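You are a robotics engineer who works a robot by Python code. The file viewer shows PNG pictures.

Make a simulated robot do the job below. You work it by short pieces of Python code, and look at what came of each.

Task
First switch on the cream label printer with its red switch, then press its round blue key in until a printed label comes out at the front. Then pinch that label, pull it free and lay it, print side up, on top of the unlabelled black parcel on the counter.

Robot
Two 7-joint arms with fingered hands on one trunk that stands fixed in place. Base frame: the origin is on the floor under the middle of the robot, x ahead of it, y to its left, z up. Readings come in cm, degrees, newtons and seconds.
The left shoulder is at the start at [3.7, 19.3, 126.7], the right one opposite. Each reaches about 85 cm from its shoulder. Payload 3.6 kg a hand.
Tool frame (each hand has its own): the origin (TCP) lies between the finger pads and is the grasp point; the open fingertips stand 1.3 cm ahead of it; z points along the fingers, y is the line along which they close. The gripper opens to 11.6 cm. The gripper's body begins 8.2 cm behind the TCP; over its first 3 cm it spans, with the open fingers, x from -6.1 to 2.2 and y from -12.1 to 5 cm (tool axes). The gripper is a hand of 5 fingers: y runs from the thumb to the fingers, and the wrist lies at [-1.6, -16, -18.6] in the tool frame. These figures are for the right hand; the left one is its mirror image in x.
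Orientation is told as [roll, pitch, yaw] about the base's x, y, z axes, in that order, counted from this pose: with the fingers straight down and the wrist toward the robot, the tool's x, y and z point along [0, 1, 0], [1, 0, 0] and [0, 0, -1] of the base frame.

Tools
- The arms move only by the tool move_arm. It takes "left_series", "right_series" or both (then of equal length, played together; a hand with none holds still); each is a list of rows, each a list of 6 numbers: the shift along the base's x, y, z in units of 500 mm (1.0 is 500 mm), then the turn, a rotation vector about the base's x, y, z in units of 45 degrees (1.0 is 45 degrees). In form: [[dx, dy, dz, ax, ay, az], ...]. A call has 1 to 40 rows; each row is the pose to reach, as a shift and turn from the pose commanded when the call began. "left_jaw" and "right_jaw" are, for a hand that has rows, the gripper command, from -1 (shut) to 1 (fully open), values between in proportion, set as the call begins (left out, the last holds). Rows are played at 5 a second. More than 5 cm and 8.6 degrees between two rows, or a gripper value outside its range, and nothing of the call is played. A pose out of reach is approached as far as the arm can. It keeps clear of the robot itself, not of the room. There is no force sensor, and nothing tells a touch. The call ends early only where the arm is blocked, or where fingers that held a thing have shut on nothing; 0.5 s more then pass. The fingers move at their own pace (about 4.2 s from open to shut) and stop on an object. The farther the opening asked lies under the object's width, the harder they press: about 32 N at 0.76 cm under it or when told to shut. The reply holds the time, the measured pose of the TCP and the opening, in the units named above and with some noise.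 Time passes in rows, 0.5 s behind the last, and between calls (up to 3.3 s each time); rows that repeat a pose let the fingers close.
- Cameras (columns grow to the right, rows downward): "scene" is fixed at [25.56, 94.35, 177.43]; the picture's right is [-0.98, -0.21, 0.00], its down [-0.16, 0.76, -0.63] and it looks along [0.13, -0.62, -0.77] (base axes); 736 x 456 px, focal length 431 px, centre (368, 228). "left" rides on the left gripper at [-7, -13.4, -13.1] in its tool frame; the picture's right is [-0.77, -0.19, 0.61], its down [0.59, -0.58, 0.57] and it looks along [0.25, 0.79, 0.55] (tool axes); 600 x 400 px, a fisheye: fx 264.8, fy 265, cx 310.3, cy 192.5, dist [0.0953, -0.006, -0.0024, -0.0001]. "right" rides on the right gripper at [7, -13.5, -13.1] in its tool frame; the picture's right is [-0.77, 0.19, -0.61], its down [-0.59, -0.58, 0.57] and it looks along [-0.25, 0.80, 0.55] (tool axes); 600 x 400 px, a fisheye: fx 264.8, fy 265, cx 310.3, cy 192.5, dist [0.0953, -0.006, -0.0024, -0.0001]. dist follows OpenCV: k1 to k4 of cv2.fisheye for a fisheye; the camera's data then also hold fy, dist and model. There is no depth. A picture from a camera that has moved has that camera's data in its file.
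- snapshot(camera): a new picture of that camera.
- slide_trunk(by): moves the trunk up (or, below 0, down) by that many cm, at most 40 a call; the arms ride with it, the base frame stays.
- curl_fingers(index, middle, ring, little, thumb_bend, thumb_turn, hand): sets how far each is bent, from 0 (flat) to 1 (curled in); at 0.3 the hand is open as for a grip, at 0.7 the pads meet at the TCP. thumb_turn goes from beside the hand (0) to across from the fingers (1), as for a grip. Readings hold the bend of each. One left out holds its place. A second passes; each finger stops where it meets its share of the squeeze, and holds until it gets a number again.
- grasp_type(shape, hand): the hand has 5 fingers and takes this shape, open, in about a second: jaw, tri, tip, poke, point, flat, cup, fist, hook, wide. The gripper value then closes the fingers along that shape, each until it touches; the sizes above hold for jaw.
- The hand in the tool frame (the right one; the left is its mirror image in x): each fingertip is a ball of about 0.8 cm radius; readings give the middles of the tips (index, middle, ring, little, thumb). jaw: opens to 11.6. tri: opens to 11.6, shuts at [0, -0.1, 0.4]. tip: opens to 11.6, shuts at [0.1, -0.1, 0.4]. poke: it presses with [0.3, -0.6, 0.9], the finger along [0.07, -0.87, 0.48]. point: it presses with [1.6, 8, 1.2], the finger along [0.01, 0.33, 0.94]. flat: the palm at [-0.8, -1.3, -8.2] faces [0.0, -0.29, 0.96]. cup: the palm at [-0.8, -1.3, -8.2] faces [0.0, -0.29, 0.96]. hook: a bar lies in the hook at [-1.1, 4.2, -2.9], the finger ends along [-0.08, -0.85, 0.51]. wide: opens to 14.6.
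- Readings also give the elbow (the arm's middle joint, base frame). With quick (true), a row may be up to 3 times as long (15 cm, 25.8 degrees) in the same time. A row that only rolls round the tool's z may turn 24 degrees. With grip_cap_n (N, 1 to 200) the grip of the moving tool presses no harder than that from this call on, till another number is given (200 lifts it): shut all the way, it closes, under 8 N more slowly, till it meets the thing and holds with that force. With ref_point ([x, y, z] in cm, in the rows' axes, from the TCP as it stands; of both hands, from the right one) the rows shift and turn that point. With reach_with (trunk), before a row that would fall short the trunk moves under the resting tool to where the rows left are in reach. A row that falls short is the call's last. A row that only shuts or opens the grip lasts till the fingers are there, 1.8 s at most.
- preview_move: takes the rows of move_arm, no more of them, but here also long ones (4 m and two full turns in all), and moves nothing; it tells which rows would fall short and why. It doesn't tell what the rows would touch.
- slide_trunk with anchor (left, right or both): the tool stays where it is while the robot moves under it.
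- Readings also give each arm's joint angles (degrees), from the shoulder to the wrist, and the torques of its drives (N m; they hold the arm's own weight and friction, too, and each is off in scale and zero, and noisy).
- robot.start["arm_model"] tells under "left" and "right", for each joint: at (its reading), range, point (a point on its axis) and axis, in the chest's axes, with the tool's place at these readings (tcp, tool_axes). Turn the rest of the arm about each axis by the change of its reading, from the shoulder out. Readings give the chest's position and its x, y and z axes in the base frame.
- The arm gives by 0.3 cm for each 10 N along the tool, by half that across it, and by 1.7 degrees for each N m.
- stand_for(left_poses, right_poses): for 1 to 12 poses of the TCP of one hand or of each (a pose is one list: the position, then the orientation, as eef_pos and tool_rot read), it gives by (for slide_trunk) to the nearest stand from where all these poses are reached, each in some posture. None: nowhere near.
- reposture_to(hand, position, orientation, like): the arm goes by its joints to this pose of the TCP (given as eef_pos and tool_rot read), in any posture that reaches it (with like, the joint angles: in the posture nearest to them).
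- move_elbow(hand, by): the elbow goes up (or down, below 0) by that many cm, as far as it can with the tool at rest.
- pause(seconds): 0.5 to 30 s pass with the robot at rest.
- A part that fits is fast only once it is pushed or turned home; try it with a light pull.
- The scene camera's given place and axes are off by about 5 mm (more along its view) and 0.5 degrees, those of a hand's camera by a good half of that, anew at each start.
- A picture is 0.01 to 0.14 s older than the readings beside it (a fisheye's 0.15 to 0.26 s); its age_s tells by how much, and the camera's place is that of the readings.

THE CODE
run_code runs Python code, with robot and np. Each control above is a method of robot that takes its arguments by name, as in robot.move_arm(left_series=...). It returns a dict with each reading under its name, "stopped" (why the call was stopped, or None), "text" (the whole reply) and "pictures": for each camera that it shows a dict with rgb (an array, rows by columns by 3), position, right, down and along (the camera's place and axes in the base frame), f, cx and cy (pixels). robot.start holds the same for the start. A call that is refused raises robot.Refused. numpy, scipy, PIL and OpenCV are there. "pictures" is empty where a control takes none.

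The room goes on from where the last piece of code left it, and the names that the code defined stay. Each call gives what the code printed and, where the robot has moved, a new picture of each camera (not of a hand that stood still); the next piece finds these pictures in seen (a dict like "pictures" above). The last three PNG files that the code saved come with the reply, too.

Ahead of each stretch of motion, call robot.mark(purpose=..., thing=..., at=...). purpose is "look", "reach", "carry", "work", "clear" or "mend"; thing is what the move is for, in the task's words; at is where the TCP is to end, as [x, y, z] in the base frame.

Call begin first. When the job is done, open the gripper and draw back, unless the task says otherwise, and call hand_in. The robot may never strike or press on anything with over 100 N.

Request:
begin()

```text
The code runs in /workdir/runs/start0.
clock: 0.0
left_eef_pos: [41.05, 43.47, 129.03]
left_tool_rot: [0.0, -0.1, 0.0]
left_gripper_width: 11.58
left_shape: jaw
left_bend: [0.3, 0.3, 0.3, 0.3, 0.3, 0.98]
left_fingertips: [[-0.94, 6.67, 0.45], [1.02, 6.56, 0.47], [2.83, 6.63, 0.07], [4.42, 6.63, -1.97], [0.0, -6.77, 0.41]]
left_joint angles: [7.9, 83.8, 44.8, 109.1, 84.6, -93.4, 16.2]
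left_joint torques: [5.89, 12.95, 7.35, 0.37, -0.36, 1.5, 0.19]
left_elbow: [7.08, 50.56, 125.63]
right_eef_pos: [60.44, 7.94, 127.1]
right_tool_rot: [0.0, 0.1, 0.1]
right_gripper_width: 11.58
right_shape: jaw
right_bend: [0.3, 0.3, 0.3, 0.3, 0.3, 0.98]
right_fingertips: [[0.86, 6.61, 0.54], [-0.96, 6.63, 0.49], [-2.72, 6.65, 0.0], [-4.41, 6.61, -1.98], [0.01, -6.72, 0.39]]
right_joint angles: [109.0, 32.1, -68.9, 82.3, -117.6, 86.3, -106.9]
right_joint torques: [16.99, 6.05, 6.89, -1.48, -1.22, -0.44, -0.13]
right_elbow: [34.86, -20.24, 139.94]
trunk travel left (down, up): [-46.0, 30.2]
chest position: [1.33, 0.02, 126.74]
chest axes: [[0.9989, 0.0004, -0.0461], [-0.0004, 1.0, -0.0004], [0.0461, 0.0004, 0.9989]]
at 0 s; pictures: scene, right, left
```

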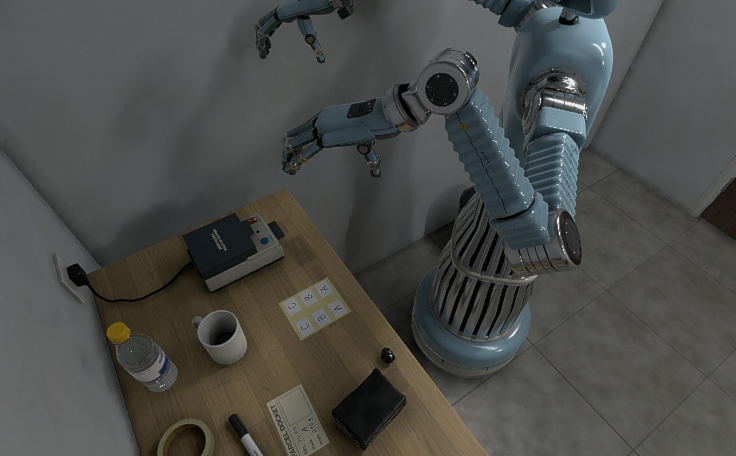

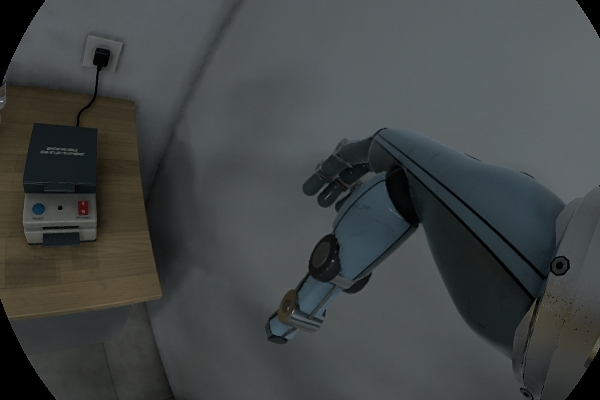

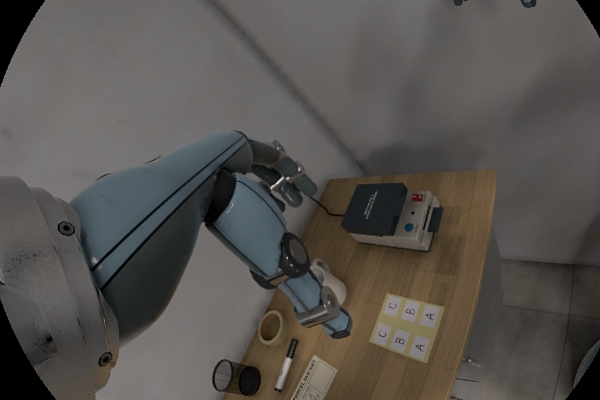

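```python
from PIL import Image
import cv2, json
P=robot.start['pictures']
for k,v in P.items():
    print(k,{a:(b if a!='rgb' else b.shape) for a,b in v.items()})
print(robot.start.keys())
print(robot.start['arm_model'])
def crop(pic,box,s,name,gain=1.0):
    im=Image.fromarray(np.clip(pic['rgb'].astype(float)*gain,0,255).astype(np.uint8)).crop(box)
    im=im.resize((int(im.width*s),int(im.height*s)),Image.BICUBIC); im.save(name)
crop(P['scene'],(170,190,310,300),7,'a.png',1.6)
crop(P['right'],(0,110,130,260),7,'b.png',1.8)
crop(P['left'],(330,170,460,270),7,'c.png',1.6)
```

```text
scene {'position': array([ 25.56,  94.35, 177.43]), 'right': array([-0.9784, -0.2069,  0.    ]), 'down': array([-0.1601,  0.7568, -0.6337]), 'along': array([ 0.1311, -0.62  , -0.7736]), 'f': 431.3, 'cx': 368.0, 'cy': 228.0, 'age_s': 0.104, 'rgb': (456, 736, 3)}
right {'position': array([ 46.78,  14.84, 140.28]), 'right': array([ 0.1879, -0.7692,  0.6108]), 'down': array([-0.5767, -0.5898, -0.5654]), 'along': array([ 0.7951, -0.2459, -0.5544]), 'f': 264.8, 'cx': 310.3, 'cy': 192.5, 'fy': 265.0, 'dist': array([ 0.0953, -0.006 , -0.0024, -0.0001]), 'model': 'fisheye', 'age_s': 0.217, 'rgb': (400, 600, 3)}
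left {'position': array([ 27.62,  36.57, 142.09]), 'right': array([-0.1877, -0.7684, -0.6117]), 'down': array([-0.5765,  0.5904, -0.5648]), 'along': array([ 0.7952,  0.2466, -0.5538]), 'f': 264.8, 'cx': 310.3, 'cy': 192.5, 'fy': 265.0, 'dist': array([ 0.0953, -0.006 , -0.0024, -0.0001]), 'model': 'fisheye', 'age_s': 0.204, 'rgb': (400, 600, 3)}
dict_keys(['stopped', 'text', 'clock', 'left_eef_pos', 'left_tool_rot', 'left_gripper_width', 'left_shape', 'left_bend', 'left_fingertips', 'left_joint angles', 'left_joint torques', 'left_elbow', 'right_eef_pos', 'right_tool_rot', 'right_gripper_width', 'right_shape', 'right_bend', 'right_fingertips', 'right_joint angles', 'right_joint torques', 'right_elbow', 'trunk travel left (down, up)', 'chest position', 'chest axes', 'pictures', 'arm_model'])
{'left': {'at': [7.92, 83.84, 44.8, 109.09, 84.6, -93.42, 16.24], 'range': [[-66.0, 170.0], [-23.0, 147.0], [-147.0, 147.0], [2.0, 144.0], [-164.0, 164.0], [-115.0, 115.0], [-172.0, 172.0]], 'point': [[1.96, 12.41, 0.02], [2.24, 19.21, 0.04], [2.75, 28.5, -0.93], [5.73, 50.33, -0.89], [11.65, 50.54, 6.76], [22.65, 45.07, 22.01], [26.9, 45.08, 18.52]], 'axis': [[0.0001, -0.9552, -0.2959], [0.9904, -0.0408, 0.132], [-0.0546, -0.9932, 0.1032], [0.7879, -0.1064, -0.6065], [-0.5618, 0.2792, -0.7788], [-0.1769, -0.9601, -0.2166], [-0.7732, -0.0006, 0.6341]], 'slides': [False, False, False, False, False, False, False], 'tcp': [39.5, 43.47, 4.14], 'tool_axes': [[-0.0004, 1.0, 0.0004], [0.9989, 0.0004, 0.0462], [0.0462, 0.0004, -0.9989]]}, 'right': {'at': [108.98, 32.14, -68.93, 82.26, -117.59, 86.28, -106.87], 'range': [[-66.0, 170.0], [-23.0, 147.0], [-147.0, 147.0], [2.0, 144.0], [-164.0, 164.0], [-115.0, 115.0], [-172.0, 172.0]], 'point': [[1.96, -12.51, 0.01], [3.86, -18.52, 2.55], [12.42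, -19.96, 6.07], [32.69, -20.45, 14.69], [37.43, -12.48, 17.41], [41.99, 6.23, 21.0], [46.24, 6.24, 17.51]], 'axis': [[-0.0001, -0.9555, 0.2951], [0.3255, -0.2791, -0.9034], [0.9135, -0.1537, 0.3766], [-0.3914, -0.0804, 0.9167], [0.2328, 0.9552, 0.1831], [-0.6077, 0.2898, -0.7394], [0.7728, 0.0013, -0.6347]], 'slides': [False, False, False, False, False, False, False], 'tcp': [58.83, 7.88, 3.11], 'tool_axes': [[-0.0012, 1.0, 0.0005], [0.999, 0.0012, 0.0454], [0.0454, 0.0006, -0.999]]}}
at 0 s; pictures: a.png, b.png, c.png
```

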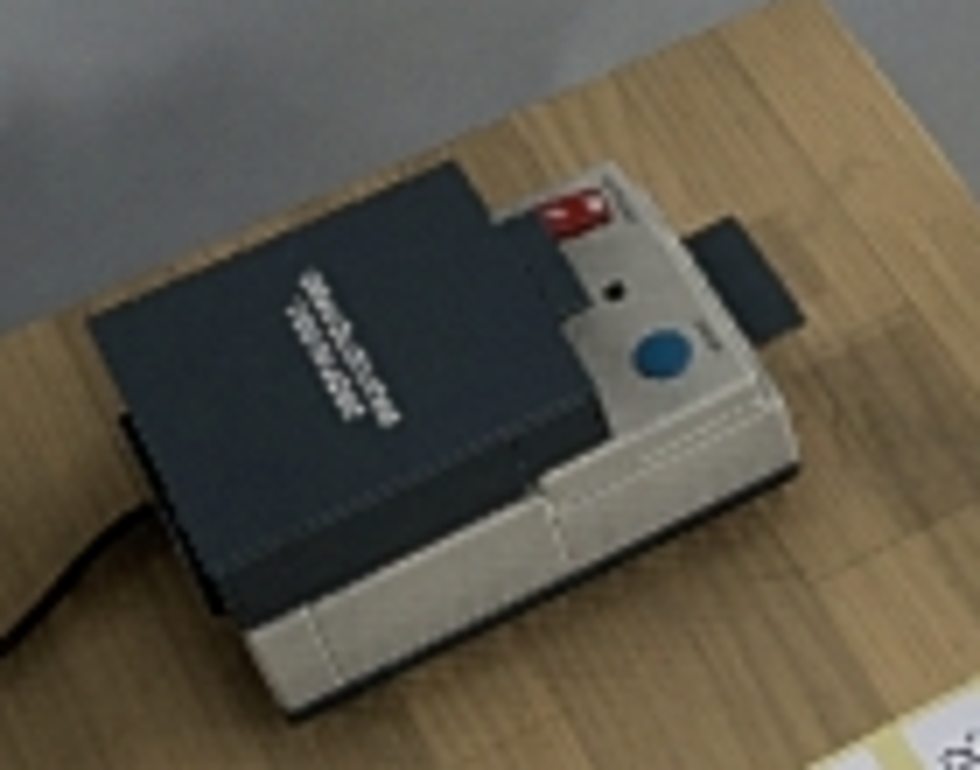

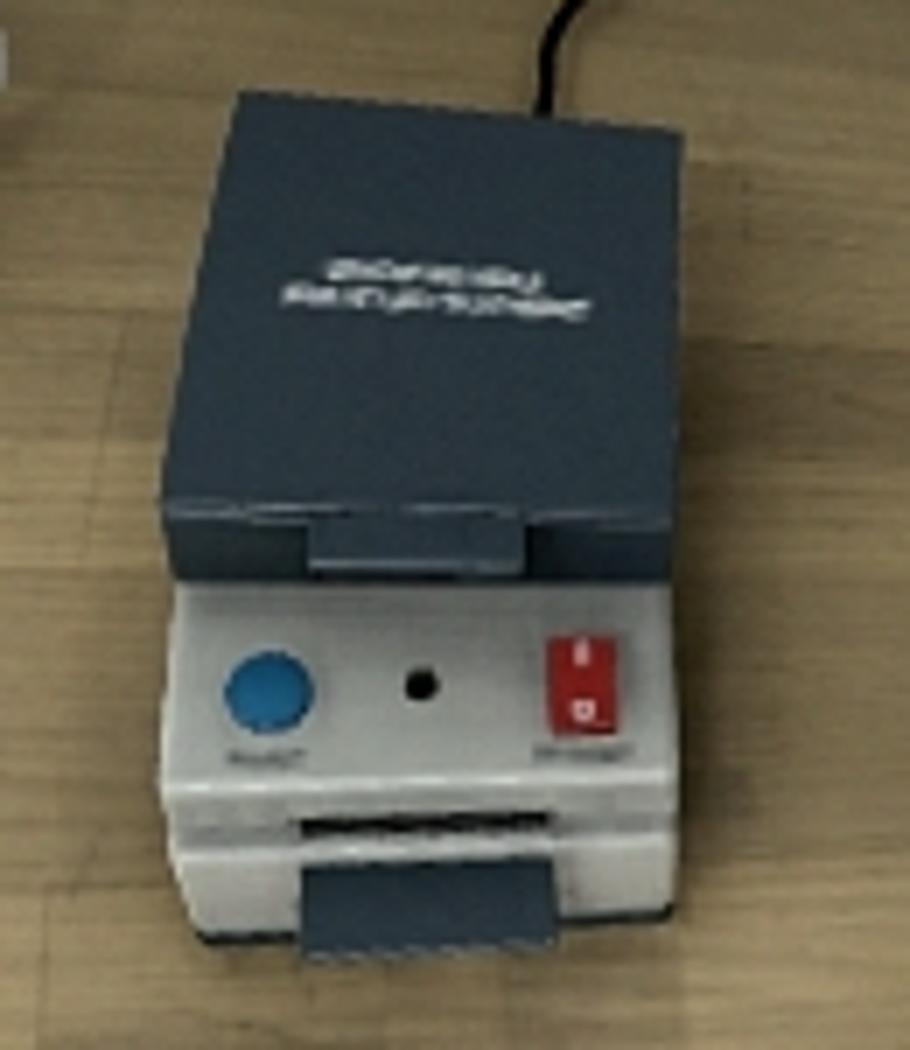

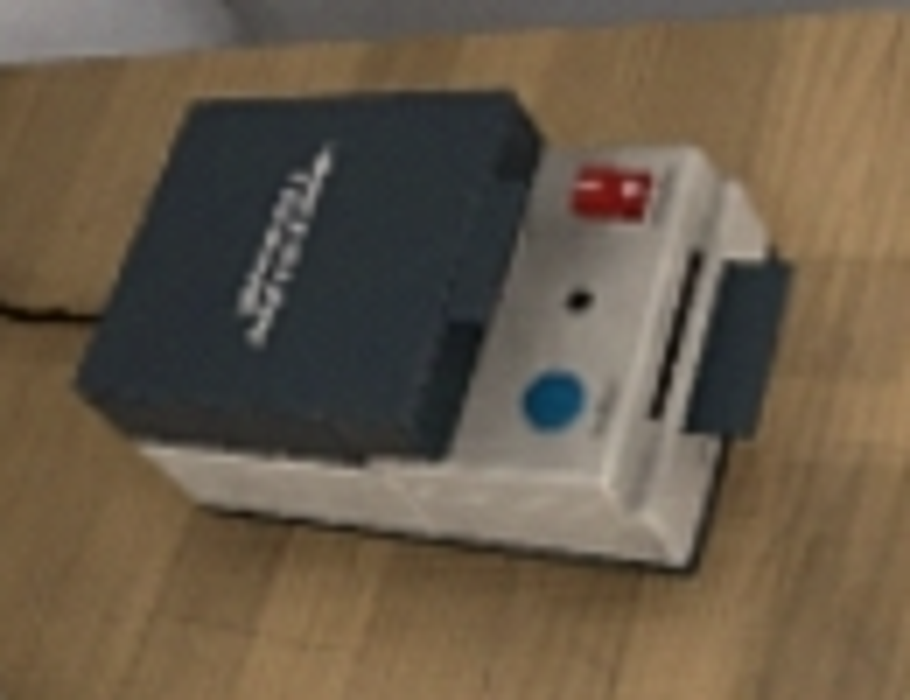

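```python
from scipy.spatial.transform import Rotation as Rot
np.set_printoptions(precision=2,suppress=True,linewidth=160)
def ray(p,u,v):
    x=(u-p['cx'])/p['f']; y=(v-p['cy'])/p.get('fy',p['f'])
    if p.get('model')=='fisheye':
        rd=np.hypot(x,y); th=rd; k=p['dist']
        for _ in range(30):
            th=rd/(1+k[0]*th**2+k[1]*th**4+k[2]*th**6+k[3]*th**8)
        d=np.array([x/rd*np.sin(th),y/rd*np.sin(th),np.cos(th)])
    else: d=np.array([x,y,1.]); d/=np.linalg.norm(d)
    return np.array(p['position']),d[0]*np.array(p['right'])+d[1]*np.array(p['down'])+d[2]*np.array(p['along'])
def proj(p,X):
    d=np.array(X,float)-p['position']; x,y,z=d@p['right'],d@p['down'],d@p['along']
    if p.get('model')=='fisheye':
        r=np.hypot(x,y); th=np.arctan2(r,z); k=p['dist']; rd=th*(1+k[0]*th**2+k[1]*th**4+k[2]*th**6+k[3]*th**8)
        return np.array([p['cx']+p['f']*rd*x/r,p['cy']+p['fy']*rd*y/r])
    return np.array([p['cx']+p['f']*x/z,p['cy']+p['f']*y/z])
def tri(obs,w=None):
    A=np.zeros((3,3));b=np.zeros(3)
    for i,(p,u,v) in enumerate(obs):
        o,d=ray(p,u,v); M=np.eye(3)-np.outer(d,d); 
        if w: M=M*w[i]
        A+=M;b+=M@o
    X=np.linalg.solve(A,b)
    return X,[tuple(np.round(proj(p,X)-[u,v],1)) for p,u,v in obs]
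def onz(p,u,v,z):
    o,d=ray(p,u,v); return o+d*(z-o[2])/d[2]
S=lambda u,v:(P['scene'],170+u/7,190+v/7)
R=lambda u,v:(P['right'],u/7,110+v/7)
L=lambda u,v:(P['left'],330+u/7,170+v/7)
pts={'blue':[S(663,353),R(269,690),L(553,400)],
'led':[S(614,290),R(421,684),L(579,300)],
'O':[S(594,205),R(584,710),L(631,189)],
'I':[S(558,215),R(582,652),L(591,186)],
'trayFL':[S(804,322),R(303,960),L(753,438)],
'trayFR':[S(733,214),R(560,944),L(793,263)],
'trayBL':[R(303,868),L(686,432)],
'trayBR':[R(551,858),L(724,260)],
'slotL':[R(301,828),L(655,417)],
'slotR':[R(550,820),L(696,254)],
'lidFL':[S(588,386),R(163,513),L(424,414)],
'lidFR':[S(455,160),R(673,522),L(510,91)],
'lidBL':[S(215,572),R(240,92),L(76,385)],
'lidBR':[S(87,320),R(683,133),L(195,100)],
'deckFL':[S(752,376),R(168,792),L(607,481)],
'deckFR':[S(610,163),R(672,775),L(696,152)],
'baseFL':[S(799,468),R(203,945),L(694,574)],
'baseBL':[S(294,722),L(200,510)],
'tabFL':[S(592,305),R(309,570),L(482,322)],
'tabFR':[S(535,208),R(523,566),L(527,178)],
'corner':[(P['scene'],286.5,188.5),(P['right'],161.5,297),(P['left'],495.5,170)],
}
for k,o in pts.items():
    X,e=tri(o); print(k,X,np.array(e).ravel(), tri(o[-2:])[0])
crop(P['scene'],(250,260,450,456),5,'a.png',1.8)
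crop(P['scene'],(0,150,500,456),2.2,'b.png',1.6)
crop(P['left'],(200,150,520,400),3.2,'c.png',1.6)
```

```text
blue [61.75 38.32 96.49] [ 2.7  0.7  2.4 -1.5 -1.4 -0.3] [61.09 38.09 97.05]
led [64.41 35.99 96.32] [ 2.7  0.8  2.5 -1.4 -1.5 -0.2] [63.67 35.78 96.94]
O [66.47 32.66 96.56] [ 2.4  0.6  2.4 -1.5 -1.3  0.1] [65.7  32.48 97.25]
I [67.37 33.61 96.87] [ 2.4  0.7  2.3 -1.  -1.6 -0.1] [66.61 33.43 97.51]
trayFL [58.45 34.15 93.84] [ 3.1  0.7  2.5 -2.1 -1.5 -0.5] [57.79 33.98 94.39]
trayFR [62.66 29.96 93.83] [ 2.7  0.7  2.4 -1.9 -1.3 -0.3] [61.96 29.85 94.42]
trayBL [59.3  35.48 94.47] [-0.1  0.4 -0.3 -0.1] [59.3  35.48 94.47]
trayBR [63.39 31.41 94.65] [-0.  -0.2  0.1  0. ] [63.39 31.41 94.65]
slotL [59.81 35.94 95.2 ] [-0. -0.  0. -0.] [59.81 35.94 95.2 ]
slotR [63.99 31.98 94.94] [-0.  -0.2  0.1  0. ] [63.99 31.98 94.94]
lidFL [62.23 41.84 99.08] [ 3.9  0.6  3.9 -0.9 -3.  -0.1] [ 61.15  41.31 100.1 ]
lidFR [70.56 33.77 99.1 ] [ 2.5  1.   2.4 -1.7 -1.  -0.1] [69.77 33.61 99.63]
lidBL [71.17 51.14 99.26] [ 2.2  0.4  2.2 -0.2 -1.6  0.2] [ 70.28  50.58 100.02]
lidBR [79.75 42.82 99.1 ] [ 2.2  0.8  2.1 -0.2 -1.5  0. ] [78.69 42.44 99.82]
deckFL [58.6  38.32 96.07] [ 2.9  0.6  2.6 -1.9 -1.4 -0.3] [57.96 38.09 96.62]
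deckFR [66.91 30.22 95.83] [ 2.6  1.   2.3 -1.4 -1.4 -0.5] [66.2  30.13 96.32]
baseFL [57.94 37.82 90.19] [ 3.1  0.7  2.3 -2.1 -1.3 -0.6] [57.32 37.62 90.71]
baseBL [71.57 51.18 89.98] [ 1.   0.9 -0.4 -1.2] [71.57 51.18 89.98]
tabFL [63.62 38.67 99.01] [ 2.7  0.7  2.6 -1.7 -1.2 -0.1] [62.91 38.42 99.57]
tabFR [67.04 35.18 99.19] [ 2.5  0.5  2.7 -1.2 -1.6  0.3] [66.17 34.92 99.96]
corner [65.59 13.94 88.84] [ 2.9  0.7  2.3 -3.3 -0.8  0.2] [64.58 14.11 89.9 ]
at 0 s; pictures: a.png, b.png, c.png
```

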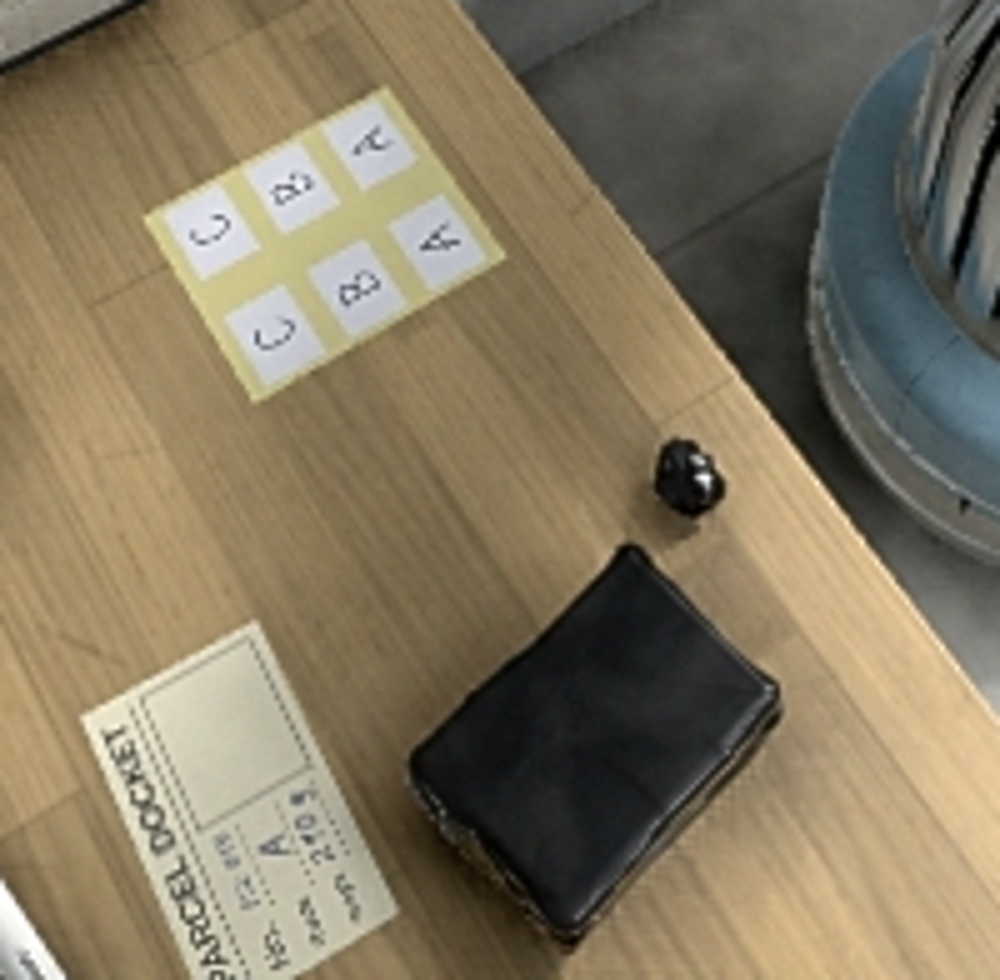

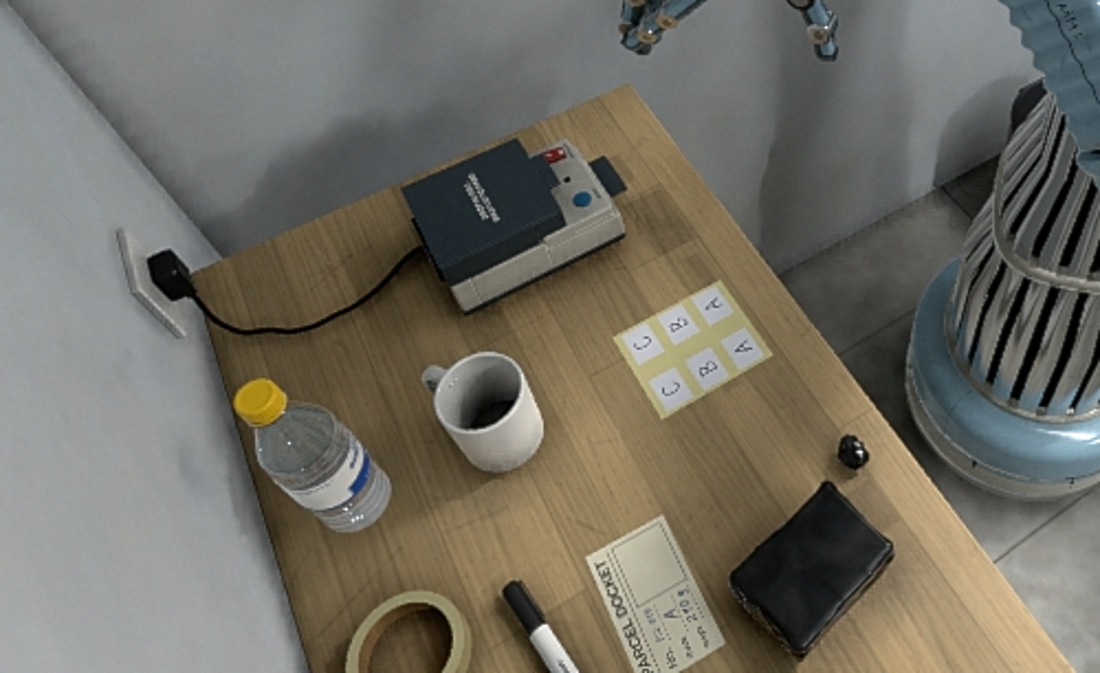

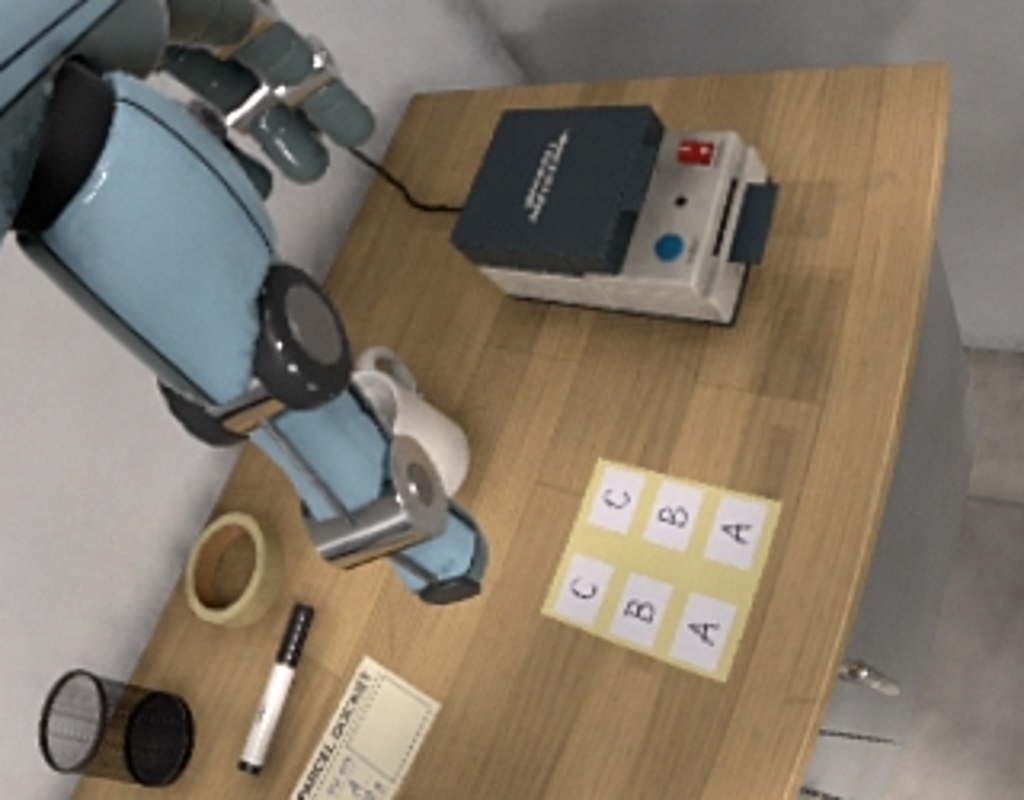

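```python
from scipy.optimize import least_squares
for k in P: P[k]['cam']=k
S2=lambda u,v:(P['scene'],250+u/5,260+v/5)
L2=lambda u,v:(P['left'],200+u/3.2,150+v/3.2)
pts.update({'sh1':[S2(143,217),L2(599,458)],'sh2':[S2(386,86),L2(782,500)],'sh3':[S2(507,258),L2(726,682)],'sh4':[S2(254,404),L2(541,613)],
'dk1':[S2(257,620),L2(366,656)],'dk2':[S2(80,717),L2(441,704)]})
pts['dk1']=[S2(257,620),L2(441,704)]; pts['dk2']=[S2(80,717),L2(366,656)]
pts['corner2']=[(P['scene'],86.5,274),(P['right'],135,101),L2(413,94)]
CAL={c:np.zeros(6) for c in ['scene','left','right']}
def corr(p,c=None):
    c=CAL[p['cam']] if c is None else c
    M=np.array([p['right'],p['down'],p['along']]).T
    M2=M@Rot.from_rotvec(np.radians(c[3:])).as_matrix()
    q=dict(p); q['position']=p['position']+M@c[:3]; q['right'],q['down'],q['along']=M2.T
    return q
levels=[['sh1','sh2','sh3','sh4','dk1','dk2','corner','corner2'],['lidFL','lidFR','lidBL','lidBR']]
fixed=[]
def BA(pts,verbose=True):
    names=list(pts); cams=['scene','left','right']
    x0=np.concatenate([np.concatenate([CAL[c] for c in cams])]+[tri([(corr(p),u,v) for p,u,v in pts[n]])[0] for n in names])
    sig=np.array([.4,.4,.8,.4,.4,.4]+[.2,.2,.3,.25,.25,.25]*2)
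    def res(x):
        r=list(x[:18]/sig); cache={}
        X=dict(zip(names,x[18:].reshape(-1,3)))
        def cp(p):
            if id(p) not in cache:
                i=cams.index(p['cam']); cache[id(p)]=corr(p,x[6*i:6*i+6])
            return cache[id(p)]
        for n in names:
            for p,u,v in pts[n]: r+=list((proj(cp(p),X[n])-[u,v])/0.5)
        for p,u,v,Y,s in fixed: r+=list((proj(cp(p),Y)-[u,v])/s)
        for lv in levels:
            z=np.array([X[n][2] for n in lv if n in X]); r+=list((z-z.mean())/0.1)
        return np.array(r)
    s=least_squares(res,x0,loss='soft_l1',f_scale=1.5)
    for i,c in enumerate(cams): CAL[c]=s.x[6*i:6*i+6]
    X=dict(zip(names,s.x[18:].reshape(-1,3)))
    if verbose:
        print(CAL)
        for n in names: print(n,X[n],np.round(np.array([proj(corr(p),X[n])-[u,v] for p,u,v in pts[n]]).ravel(),1))
    return X
X=BA(pts)
for uv in [(630,545),(778,690),(565,925),(410,765)]:
    p,u,v=S2(*uv); print('parcel',onz(corr(p),u,v,93),onz(corr(p),u,v,95))
p,u,v=S2(688,480); print('knob',onz(corr(p),u,v,91))
for uv in [(286.5,188.5),(400,337),(488,455)]: print('edge',onz(corr(P['scene']),*uv,90))
print('mug',onz(corr(P['scene']),218,328,99.5))
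```

```text
{'scene': array([ 0.08, -0.08,  0.06,  0.12,  0.57,  0.15]), 'left': array([-0.05, -0.04, -0.25,  0.15, -0.05, -0.06]), 'right': array([-0.08,  0.02,  0.29,  0.13,  0.03, -0.05])}
blue [61.27 37.98 97.04] [-0.2  0.  -0.1  0.1  0.  -0.1]
led [63.85 35.67 96.96] [ 0.   0.  -0.   0.1 -0.1 -0.1]
O [65.84 32.37 97.28] [-0.3 -0.2 -0.1  0.   0.1  0.2]
I [66.73 33.32 97.59] [-0.3 -0.2 -0.1  0.4 -0.2 -0. ]
trayFL [57.99 33.86 94.4 ] [ 0.2  0.2 -0.  -0.  -0.  -0.2]
trayFR [62.1  29.71 94.53] [-0.1  0.1 -0.1  0.1  0.  -0.1]
trayBL [59.53 35.4  94.41] [-0.   0.3 -0.4 -0.1]
trayBR [63.55 31.29 94.69] [ 0.  -0.1  0.1  0. ]
slotL [60.02 35.85 95.14] [-0.  0. -0. -0.]
slotR [64.15 31.86 94.99] [ 0.  -0.1  0.1  0. ]
lidFL [61.64 41.5  99.74] [ 1.4 -0.2  0.4 -0.  -1.7  0.2]
lidFR [69.83 33.45 99.78] [ 0.1  0.2  0.1 -0.4  0.5  0.1]
lidBL [70.59 50.66 99.78] [-0.3 -0.3 -0.   0.2 -0.1  0.4]
lidBR [78.91 42.4  99.79] [-0.  -0.1  0.1  0.2 -0.2  0.2]
deckFL [58.16 37.98 96.56] [ 0.   0.1 -0.  -0.1  0.1 -0.1]
deckFR [66.25 29.97 96.59] [-0.1  0.2 -0.1  0.2 -0.1 -0.4]
baseFL [57.52 37.49 90.72] [ 0.2  0.3 -0.1 -0.1  0.2 -0.3]
baseBL [70.36 50.86 91.2 ] [-0.1 -0.1  0.   0.1]
tabFL [63.09 38.31 99.55] [ 0.   0.1  0.  -0.3  0.4  0.1]
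tabFR [66.4  34.86 99.86] [-0.1 -0.3  0.1  0.1 -0.1  0.3]
corner [64.72 14.03 90.04] [ 0.3 -0.2  0.  -0.6  0.3  0.2]
sh1 [54.88 49.8  90.08] [-0.1  0.2  0.2 -0. ]
sh2 [45.89 40.67 90.08] [-0.3  0.1  0.2  0.1]
sh3 [38.11 48.4  90.04] [-0.  -0.1 -0.   0.1]
sh4 [47.18 57.52 90.07] [ 0.1  0.1  0.1 -0.1]
dk1 [44.38 66.39 90.06] [-0.2 -0.1  0.1  0.2]
dk2 [49.97 71.44 90.05] [ 0.2  0.1 -0.1 -0.3]
corner2 [102.55  51.45  90.03] [ 0.2  0.1  0.  -0.2 -0.2 -0.4]
parcel [30.   61.47 93.  ] [29.89 62.24 95.  ]
parcel [23.38 65.9  93.  ] [23.43 66.57 95.  ]
parcel [29.68 75.6  93.  ] [29.58 76.04 95.  ]
parcel [36.5  71.39 93.  ] [36.24 71.93 95.  ]
knob [28.25 57.49 91.  ]
edge [64.79 14.11 90.  ]
edge [26.37 52.28 90.  ]
edge [ 7.01 71.99 90.  ]
mug [61.54 62.16 99.5 ]
at 0 s; pictures: none, as the robot has not moved
```

```python
R0=np.array([[0,1,0],[1,0,0],[0,0,-1.]]).T
def Rof(rpy): return Rot.from_euler('xyz',rpy,degrees=True).as_matrix()@R0
def rpyof(M): return Rot.from_matrix(M@R0.T).as_euler('xyz',degrees=True)
cmd={'p':np.array(robot.start['left_eef_pos']),'R':Rof([0,0,0])}
last=robot.start
def rows_for(poses):
    return [list((p-cmd['p'])/50)+list(Rot.from_matrix(M@cmd['R'].T).as_rotvec(degrees=True)/45) for p,M in poses]
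def path(wps,step=3.5,ang=7.0,ease=True):
    # polyline through waypoints, eased at both ends
    W=[(cmd['p'],cmd['R'])]+[(np.array(p,float),M) for p,M in wps]
    d=[max(np.linalg.norm(b[0]-a[0])/step,np.degrees(Rot.from_matrix(b[1]@a[1].T).magnitude())/ang,1e-6) for a,b in zip(W,W[1:])]
    c=np.concatenate([[0],np.cumsum(d)]); T=c[-1]
    n=int(np.ceil(T))
    if ease and T>2:
        n+=2; v=np.ones(n); v[0]=v[-1]=0.35; v[1]=v[-2]=0.7
    else: v=np.ones(n)
    s=np.cumsum(v)/v.sum()*T; out=[]
    for t in s:
        i=min(np.searchsorted(c,t,side='right')-1,len(d)-1); f=min((t-c[i])/d[i],1)
        a,b=W[i],W[i+1]
        out.append((a[0]+f*(b[0]-a[0]),Rot.from_rotvec(f*Rot.from_matrix(b[1]@a[1].T).as_rotvec()).as_matrix()@a[1]))
    return out
def show(r):
    for k in ['stopped','clock','left_eef_pos','left_tool_rot','left_gripper_width','left_bend','left_fingertips','left_joint angles','left_joint torques','left_elbow','chest position']: print(k,r.get(k))
def go(poses,quiet=False,**kw):
    global last
    r=robot.move_arm(left_series=rows_for(poses),**kw); last=r
    cmd['p'],cmd['R']=poses[-1]
    if r['stopped']: print(r['text'])
    elif not quiet: show(r)
    print('err',np.array(r['left_eef_pos'])-cmd['p'])
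    return r
AM=robot.start['arm_model']['left']
def fk(q,r=None):
    r=r or last
    M=np.eye(3);t=np.zeros(3);J=[]
    for i in range(7):
        a=np.array(AM['axis'][i]);pt=np.array(AM['point'][i]); J.append((M@pt+t,M@a))
        Q=Rot.from_rotvec(a*np.radians(q[i]-AM['at'][i])).as_matrix()
        t=t+M@(pt-Q@pt); M=M@Q
    C=np.array(r['chest axes']).T; c=np.array(r['chest position'])
    return c+C@(M@np.array(AM['tcp'])+t), C@M@np.array(AM['tool_axes']).T, [(c+C@p,C@a) for p,a in J]
print(fk(robot.start['left_joint angles'])[:2])
yaw=45.5
F=np.array([np.cos(np.radians(yaw)),np.sin(np.radians(yaw)),0]); Lf=np.array([-F[1],F[0],0]); U=np.array([0,0,1.])
tipP=np.array([-1.6,8,1.2])
for y in [45,30]:
  Rp=Rof([0,0,y])
  ps=path([(X['I']+U*8-Rp@tipP,Rp),(X['I']-Rp@tipP,Rp),(X['blue']-Rp@tipP,Rp)])
  print(robot.preview_move(left_series=rows_for(ps))['text'])
```

```text
(array([ 40.96,  43.51, 129.01]), array([[-0.,  1.,  0.],
       [ 1.,  0., -0.],
       [-0.,  0., -1.]]))
every row is in reach
left fingertips at the last pose, as now bent (base frame): [[59.8, 37.5, 97.8], [58.5, 38.9, 97.8], [57.2, 40.2, 98.3], [56.0, 41.3, 100.3], [49.8, 28.8, 97.9]]
every row is in reach
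left fingertips at the last pose, as now bent (base frame): [[59.7, 37.9, 97.8], [58.8, 39.6, 97.8], [57.9, 41.1, 98.3], [57.1, 42.5, 100.3], [47.8, 32.1, 97.9]]
at 0 s; pictures: scene
```

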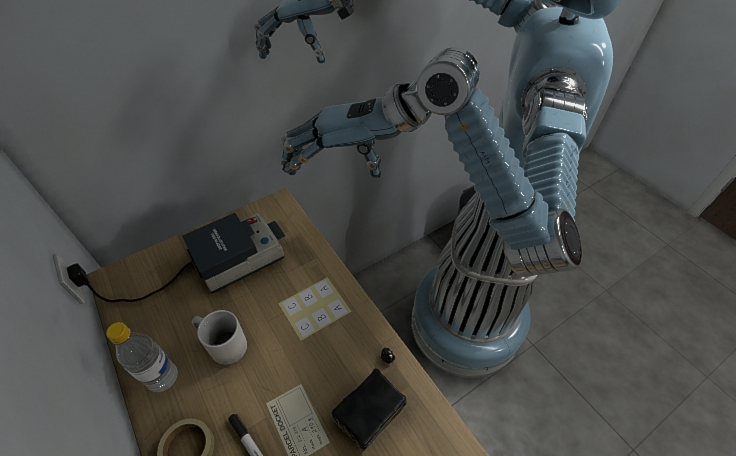

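```python
Rp=Rof([0,0,25])
tgt=X['I']+U*6-F*1.5-Rp@tipP
robot.mark(purpose='reach',thing='red switch of the label printer',at=[float(a) for a in tgt])
r=robot.grasp_type(shape='point',hand='left'); show(r)
r=go(path([(tgt,Rp)]))
```

```text
stopped None
clock 1.6
left_eef_pos [41.03, 43.47, 129.07]
left_tool_rot [0.0, 0.0, 0.1]
left_gripper_width 0.01
left_bend [0.23, 0.98, 0.96, 0.95, 0.96, 0.84]
left_fingertips [[-1.62, 7.78, 0.36], [1.03, -2.68, -5.15], [2.58, -3.21, -5.26], [3.73, -3.31, -5.69], [-2.08, 3.13, -3.67]]
left_joint angles [7.9, 83.9, 44.8, 109.1, 84.6, -93.5, 16.3]
left_joint torques [6.02, 12.49, 7.36, 0.44, -0.41, 1.5, 0.13]
left_elbow [7.08, 50.56, 125.63]
chest position [1.32, 0.02, 126.74]
stopped None
clock 4.5
left_eef_pos [57.89, 30.12, 104.92]
left_tool_rot [-0.3, 0.0, 25.0]
left_gripper_width 0.01
left_bend [0.23, 1.0, 1.0, 1.0, 1.0, 0.88]
left_fingertips [[-1.62, 7.73, 0.35], [0.99, -2.69, -5.36], [2.49, -3.21, -5.9], [3.7, -3.16, -6.62], [-1.82, 2.95, -3.67]]
left_joint angles [39.6, 60.0, -28.5, 112.1, 28.2, -87.8, 66.3]
left_joint torques [12.49, 8.23, 8.61, 3.08, -1.23, 0.74, 0.2]
left_elbow [21.36, 43.32, 116.12]
chest position [1.34, 0.02, 126.74]
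err [ 0.14 -0.19  0.13]
at 4 s; pictures: scene, left
```

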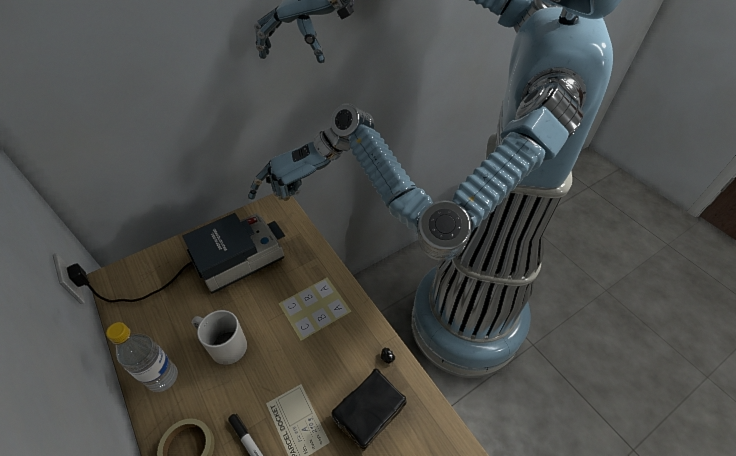

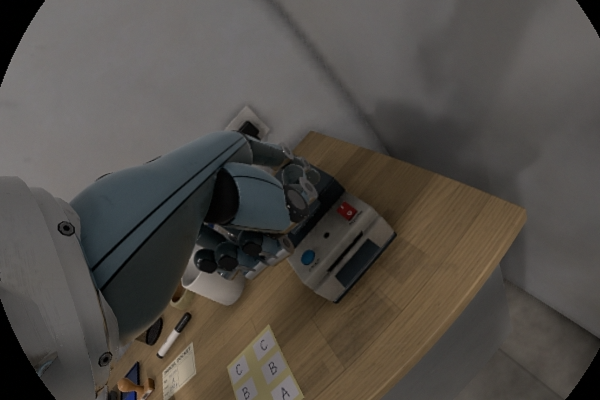

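```python
from PIL import ImageDraw
def snap(c,n=1):
    global last
    acc=[]
    for i in range(n):
        r=robot.snapshot(camera=c); p=r['pictures'][c]; acc.append(p['rgb'].astype(float))
    p=dict(p); p['rgb']=np.mean(acc,0); p['cam']=c; p['r']=r
    return p
def view(pic,box,s,name,gain=1.7,marks=(),gamma=1.0):
    a=np.clip(255*(pic['rgb'].astype(float)*gain/255)**gamma,0,255).astype(np.uint8)
    im=Image.fromarray(a).crop(box); im=im.resize((int(im.width*s),int(im.height*s)),Image.BICUBIC)
    d=ImageDraw.Draw(im)
    for m in marks:
        u,v=(proj(corr(pic),m)-box[:2])*s; d.ellipse([u-3,v-3,u+3,v+3],outline=(0,255,0))
    im.save(name)
def tips(r): return np.array(r['left_eef_pos'])+np.array(r['left_fingertips'])@Rof(r['left_tool_rot']).T
Q={c:snap(c) for c in ['scene','right','left']}
print(Q['left']['r']['text'])
rr=Q['left']['r'] if 'left_eef_pos' in Q['left']['r'] else last
T=tips(rr); print(T)
mk=[T[0],T[4]]+[X[k] for k in ['blue','led','I','O','trayFL','trayFR','slotL','slotR','deckFL','deckFR']]
view(Q['scene'],(210,150,330,260),8,'a.png',marks=mk)
view(Q['right'],(0,130,150,280),6,'b.png',marks=mk)
view(Q['left'],(260,140,410,310),6,'c.png',marks=mk,gain=2.2)
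```

```text
taken
[[ 65.58  31.92 104.58]
 [ 55.02  29.91 110.27]
 [ 53.92  31.05 110.81]
 [ 53.45  32.17 111.52]
 [ 61.32  29.73 108.6 ]]
at 4 s; pictures: a.png, b.png, c.png
```

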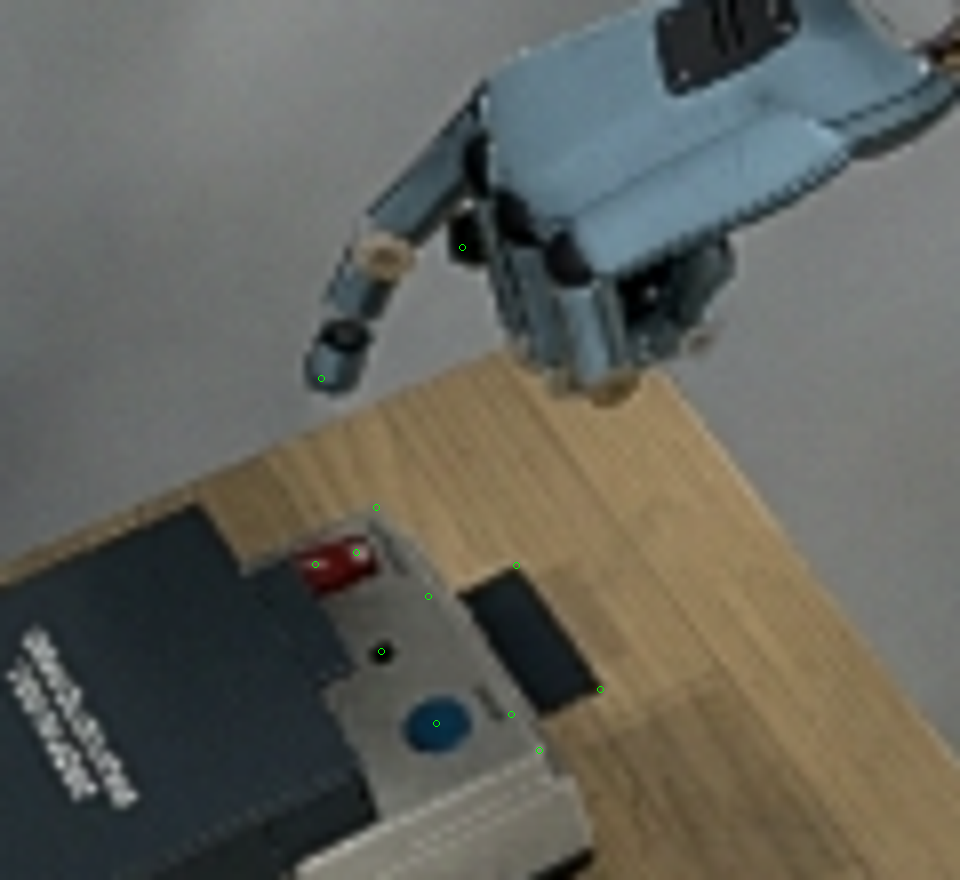

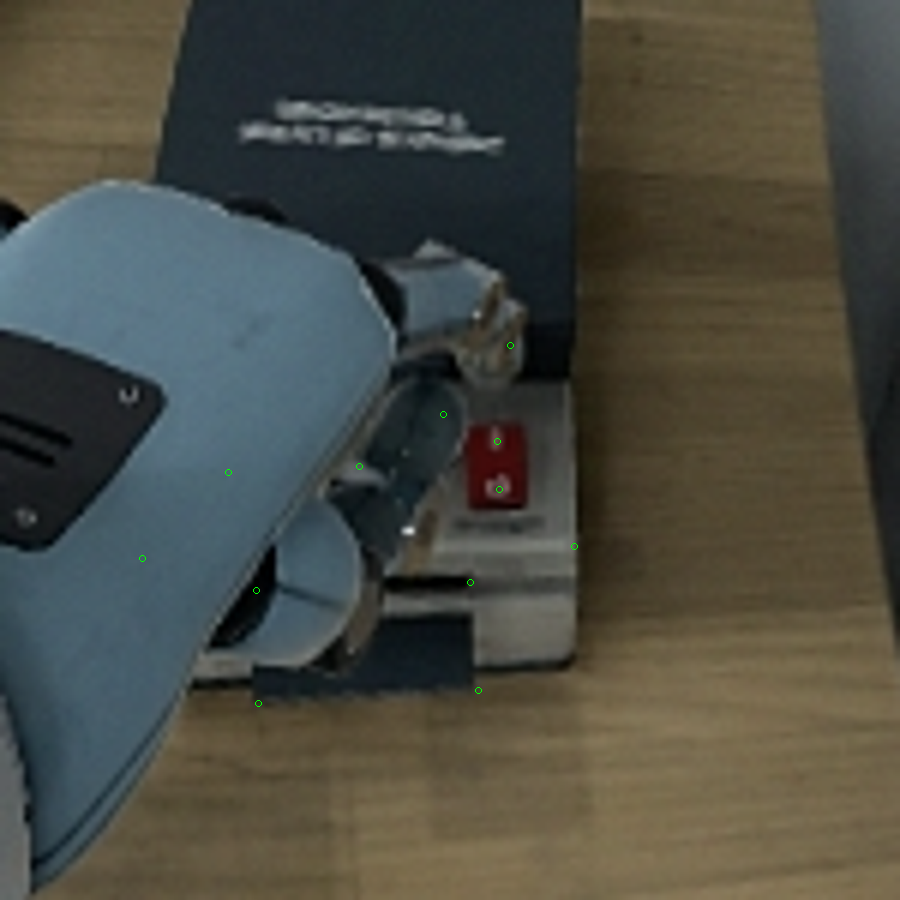

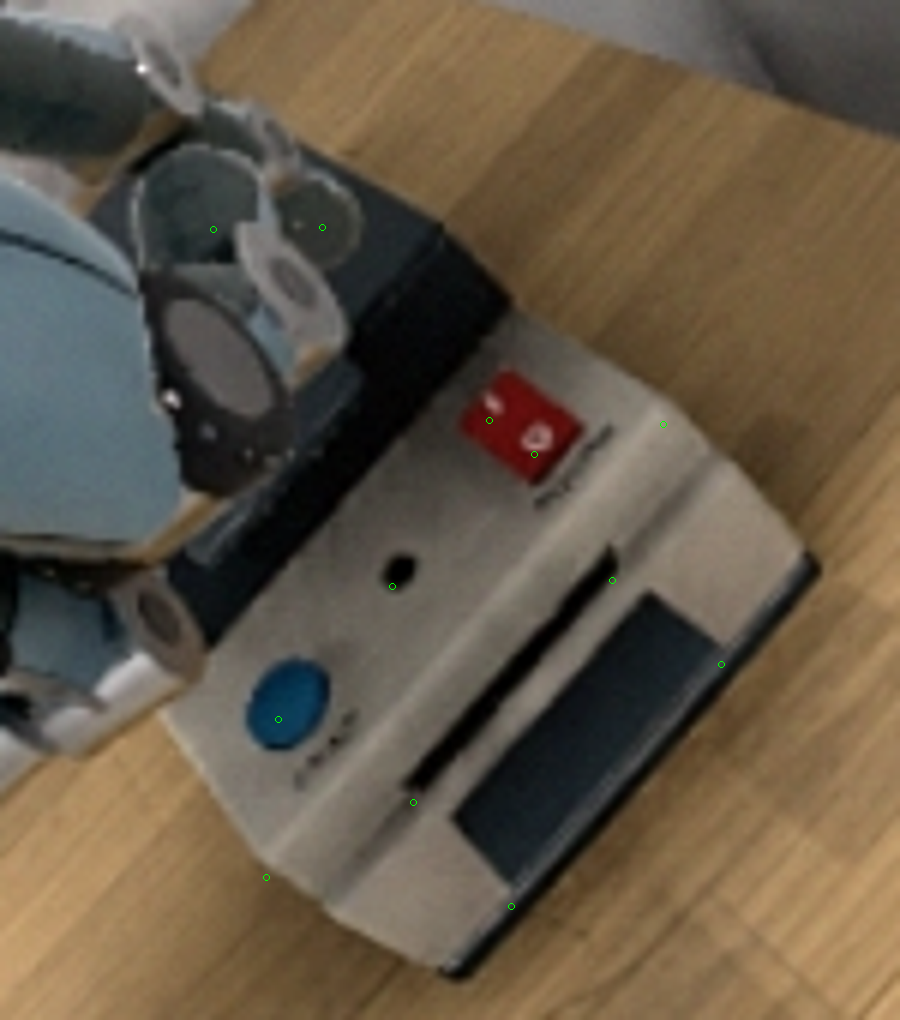

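```python
Q1=Q
L3=lambda u,v:(Q1['left'],260+u/6,140+v/6)
for k,uv in {'blue':(288,702),'led':(398,570),'I':(493,403),'O':(537,437),'slotL':(409,789),'slotR':(615,553),'trayBL':(453,819),'trayBR':(648,590),'trayFL':(508,886),'trayFR':(721,644),'deckFL':(272,857),'deckFR':(668,404)}.items(): pts[k].append(L3(*uv))
pts['corner'].append((Q1['left'],526.5,209)); pts['corner2'].append((Q1['left'],311,130.5))
pts['sh1'].append((Q1['left'],269.5,324)); pts['sh4'].append((Q1['left'],226.5,367))
pts['lidFL']=pts['lidFL'][:2]
fixed[:]=[L3(318,222)+(T[0],0.7),(Q1['scene'],210+334/8,150+368/8,T[0],0.7),(Q1['right'],492/6,130+357/6,T[0],0.8)]
X=BA(pts)
for p,u,v,Y,s in fixed: print(proj(corr(p),Y)-[u,v])
print(Q1['left']['position'],seen['left']['position'],Q1['left']['along'],seen['left']['along'],Q1['right']['position'],Q1['right']['along'])
```

```text
{'scene': array([ 0.21, -0.02, -0.09,  0.04,  0.22,  0.16]), 'left': array([ 0.2 ,  0.2 , -0.05,  0.45, -0.5 , -0.16]), 'right': array([-0.  , -0.15,  0.57,  0.32,  0.06, -0.  ])}
blue [61.84 38.16 96.68] [-0.1  0.2  0.2  0.4  0.1 -0.1 -0.3 -0.1]
led [64.41 35.85 96.66] [ 0.1  0.1 -0.   0.2 -0.1 -0.  -0.  -0.2]
O [66.42 32.54 97.02] [-0.2 -0.2 -0.2  0.   0.   0.2  0.1 -0.1]
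I [67.34 33.49 97.32] [-0.3 -0.1 -0.1  0.4 -0.3 -0.1 -0.   0. ]
trayFL [58.5  34.05 94.21] [ 0.3  0.  -0.4 -0.3 -0.3 -0.3  0.4  0.1]
trayFR [62.67 29.88 94.27] [ 0.   0.  -0.2 -0.1 -0.1 -0.2  0.2  0. ]
trayBL [60.05 35.57 94.16] [-0.1  0.3 -0.5 -0.2  0.1 -0. ]
trayBR [64.14 31.44 94.38] [ 0.  -0.   0.1  0.1 -0.  -0. ]
slotL [60.41 36.02 95.06] [-0.8  0.1 -0.1 -0.   0.3 -0.3]
slotR [64.78 31.98 94.8 ] [ 0.4 -0.4 -0.  -0.5 -0.   0.7]
lidFL [62.21 41.8  99.53] [ 1.1  0.   0.2 -0.5]
lidFR [70.44 33.63 99.56] [ 0.1  0.1  0.  -0.3  0.4 -0. ]
lidBL [71.16 50.93 99.58] [-0.4 -0.3 -0.   0.4 -0.2  0.4]
lidBR [79.57 42.64 99.59] [-0.1 -0.1  0.1  0.3 -0.2  0.3]
deckFL [58.7  38.16 96.26] [ 0.1  0.2  0.1  0.   0.  -0.2 -0.1  0. ]
deckFR [66.89 30.11 96.28] [-0.1  0.2  0.1  0.3 -0.1 -0.5 -0.1  0.1]
baseFL [58.07 37.68 90.41] [ 0.3  0.3 -0.  -0.2  0.1 -0.3]
baseBL [70.97 51.14 90.96] [-0.1 -0.1  0.   0.2]
tabFL [63.64 38.5  99.3 ] [ 0.1  0.1  0.  -0.2  0.2  0. ]
tabFR [66.98 35.04 99.61] [-0.1 -0.3  0.1  0.2 -0.3  0.3]
corner [65.51 14.09 89.73] [ 0.  -0.5  0.3 -1.4  0.  -0.2  0.   0.8]
sh1 [55.46 49.99 89.72] [-0.2  0.1  0.3 -0.2 -0.2  0.1]
sh2 [46.37 40.83 89.76] [-0.2  0.   0.2  0.1]
sh3 [38.55 48.56 89.72] [ 0.  -0.2 -0.1  0.1]
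sh4 [47.67 57.75 89.75] [-0.   0.1 -0.1 -0.2  0.   0.2]
dk1 [44.8  66.64 89.73] [-0.2 -0.1 -0.   0.2]
dk2 [50.42 71.74 89.73] [ 0.2  0.  -0.1 -0.2]
corner2 [103.46  51.83  89.79] [-0.   0.2  0.  -0.2  0.1 -0.   0.3  0.1]
[ 0.24 -0.2 ]
[0.75 0.49]
[0.97 0.13]
[ 48.55  18.2  118.02] [ 48.55  18.2  118.02] [ 0.62  0.56 -0.55] [ 0.62  0.56 -0.55] [ 46.81  14.84 140.3 ] [ 0.8  -0.25 -0.55]
at 4 s; pictures: none, as the robot has not moved
```

```python
tipC=np.array([-1.62,7.75,0.35])
c=X['I']-F*0.15+U*(0.85+1.0)
tgt=c-Rp@tipC
robot.mark(purpose='reach',thing='red switch of the label printer',at=[float(a) for a in tgt])
r=go(path([(tgt,Rp)],step=1.8))
Q2={c:snap(c) for c in ['scene','right','left']}
T2=tips(last); print(T2[0],c)
mk=[T2[0],T2[4]]+[X[k] for k in ['blue','led','I','O','trayFL','trayFR','slotL','slotR','deckFL','deckFR']]
view(Q2['scene'],(210,150,330,260),8,'a.png',marks=mk)
view(Q2['right'],(0,130,150,280),6,'b.png',marks=mk)
view(Q2['left'],(240,130,390,300),6,'c.png',marks=mk,gain=2.2)
print(Q2['left']['position'],r['pictures']['left']['position'],Q2['left']['age_s'])
```

```text
stopped None
clock 6.3
left_eef_pos [59.56, 31.68, 99.53]
left_tool_rot [-0.3, 0.1, 25.0]
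left_gripper_width 0.01
left_bend [0.23, 1.0, 1.0, 1.0, 1.0, 0.88]
left_fingertips [[-1.62, 7.73, 0.35], [0.99, -2.69, -5.36], [2.49, -3.21, -5.9], [3.7, -3.16, -6.62], [-1.82, 2.95, -3.67]]
left_joint angles [36.4, 57.2, -30.8, 104.4, 23.6, -78.9, 65.3]
left_joint torques [12.13, 9.14, 8.97, 3.91, -1.16, 0.74, 0.21]
left_elbow [20.86, 42.61, 114.04]
chest position [1.33, 0.01, 126.74]
err [0.04 0.11 0.01]
[67.25 33.48 99.17] [67.23 33.38 99.17]
Traceback (most recent call last):
  File "code8", line 13, in <module>
    print(Q2['left']['position'],r['pictures']['left']['position'],Q2['left']['age_s'])
                                 ~~~~~~~~~~~~~^^^^^^^^
KeyError: 'left'
at 6 s; pictures: scene, left, a.png, b.png, c.png
```

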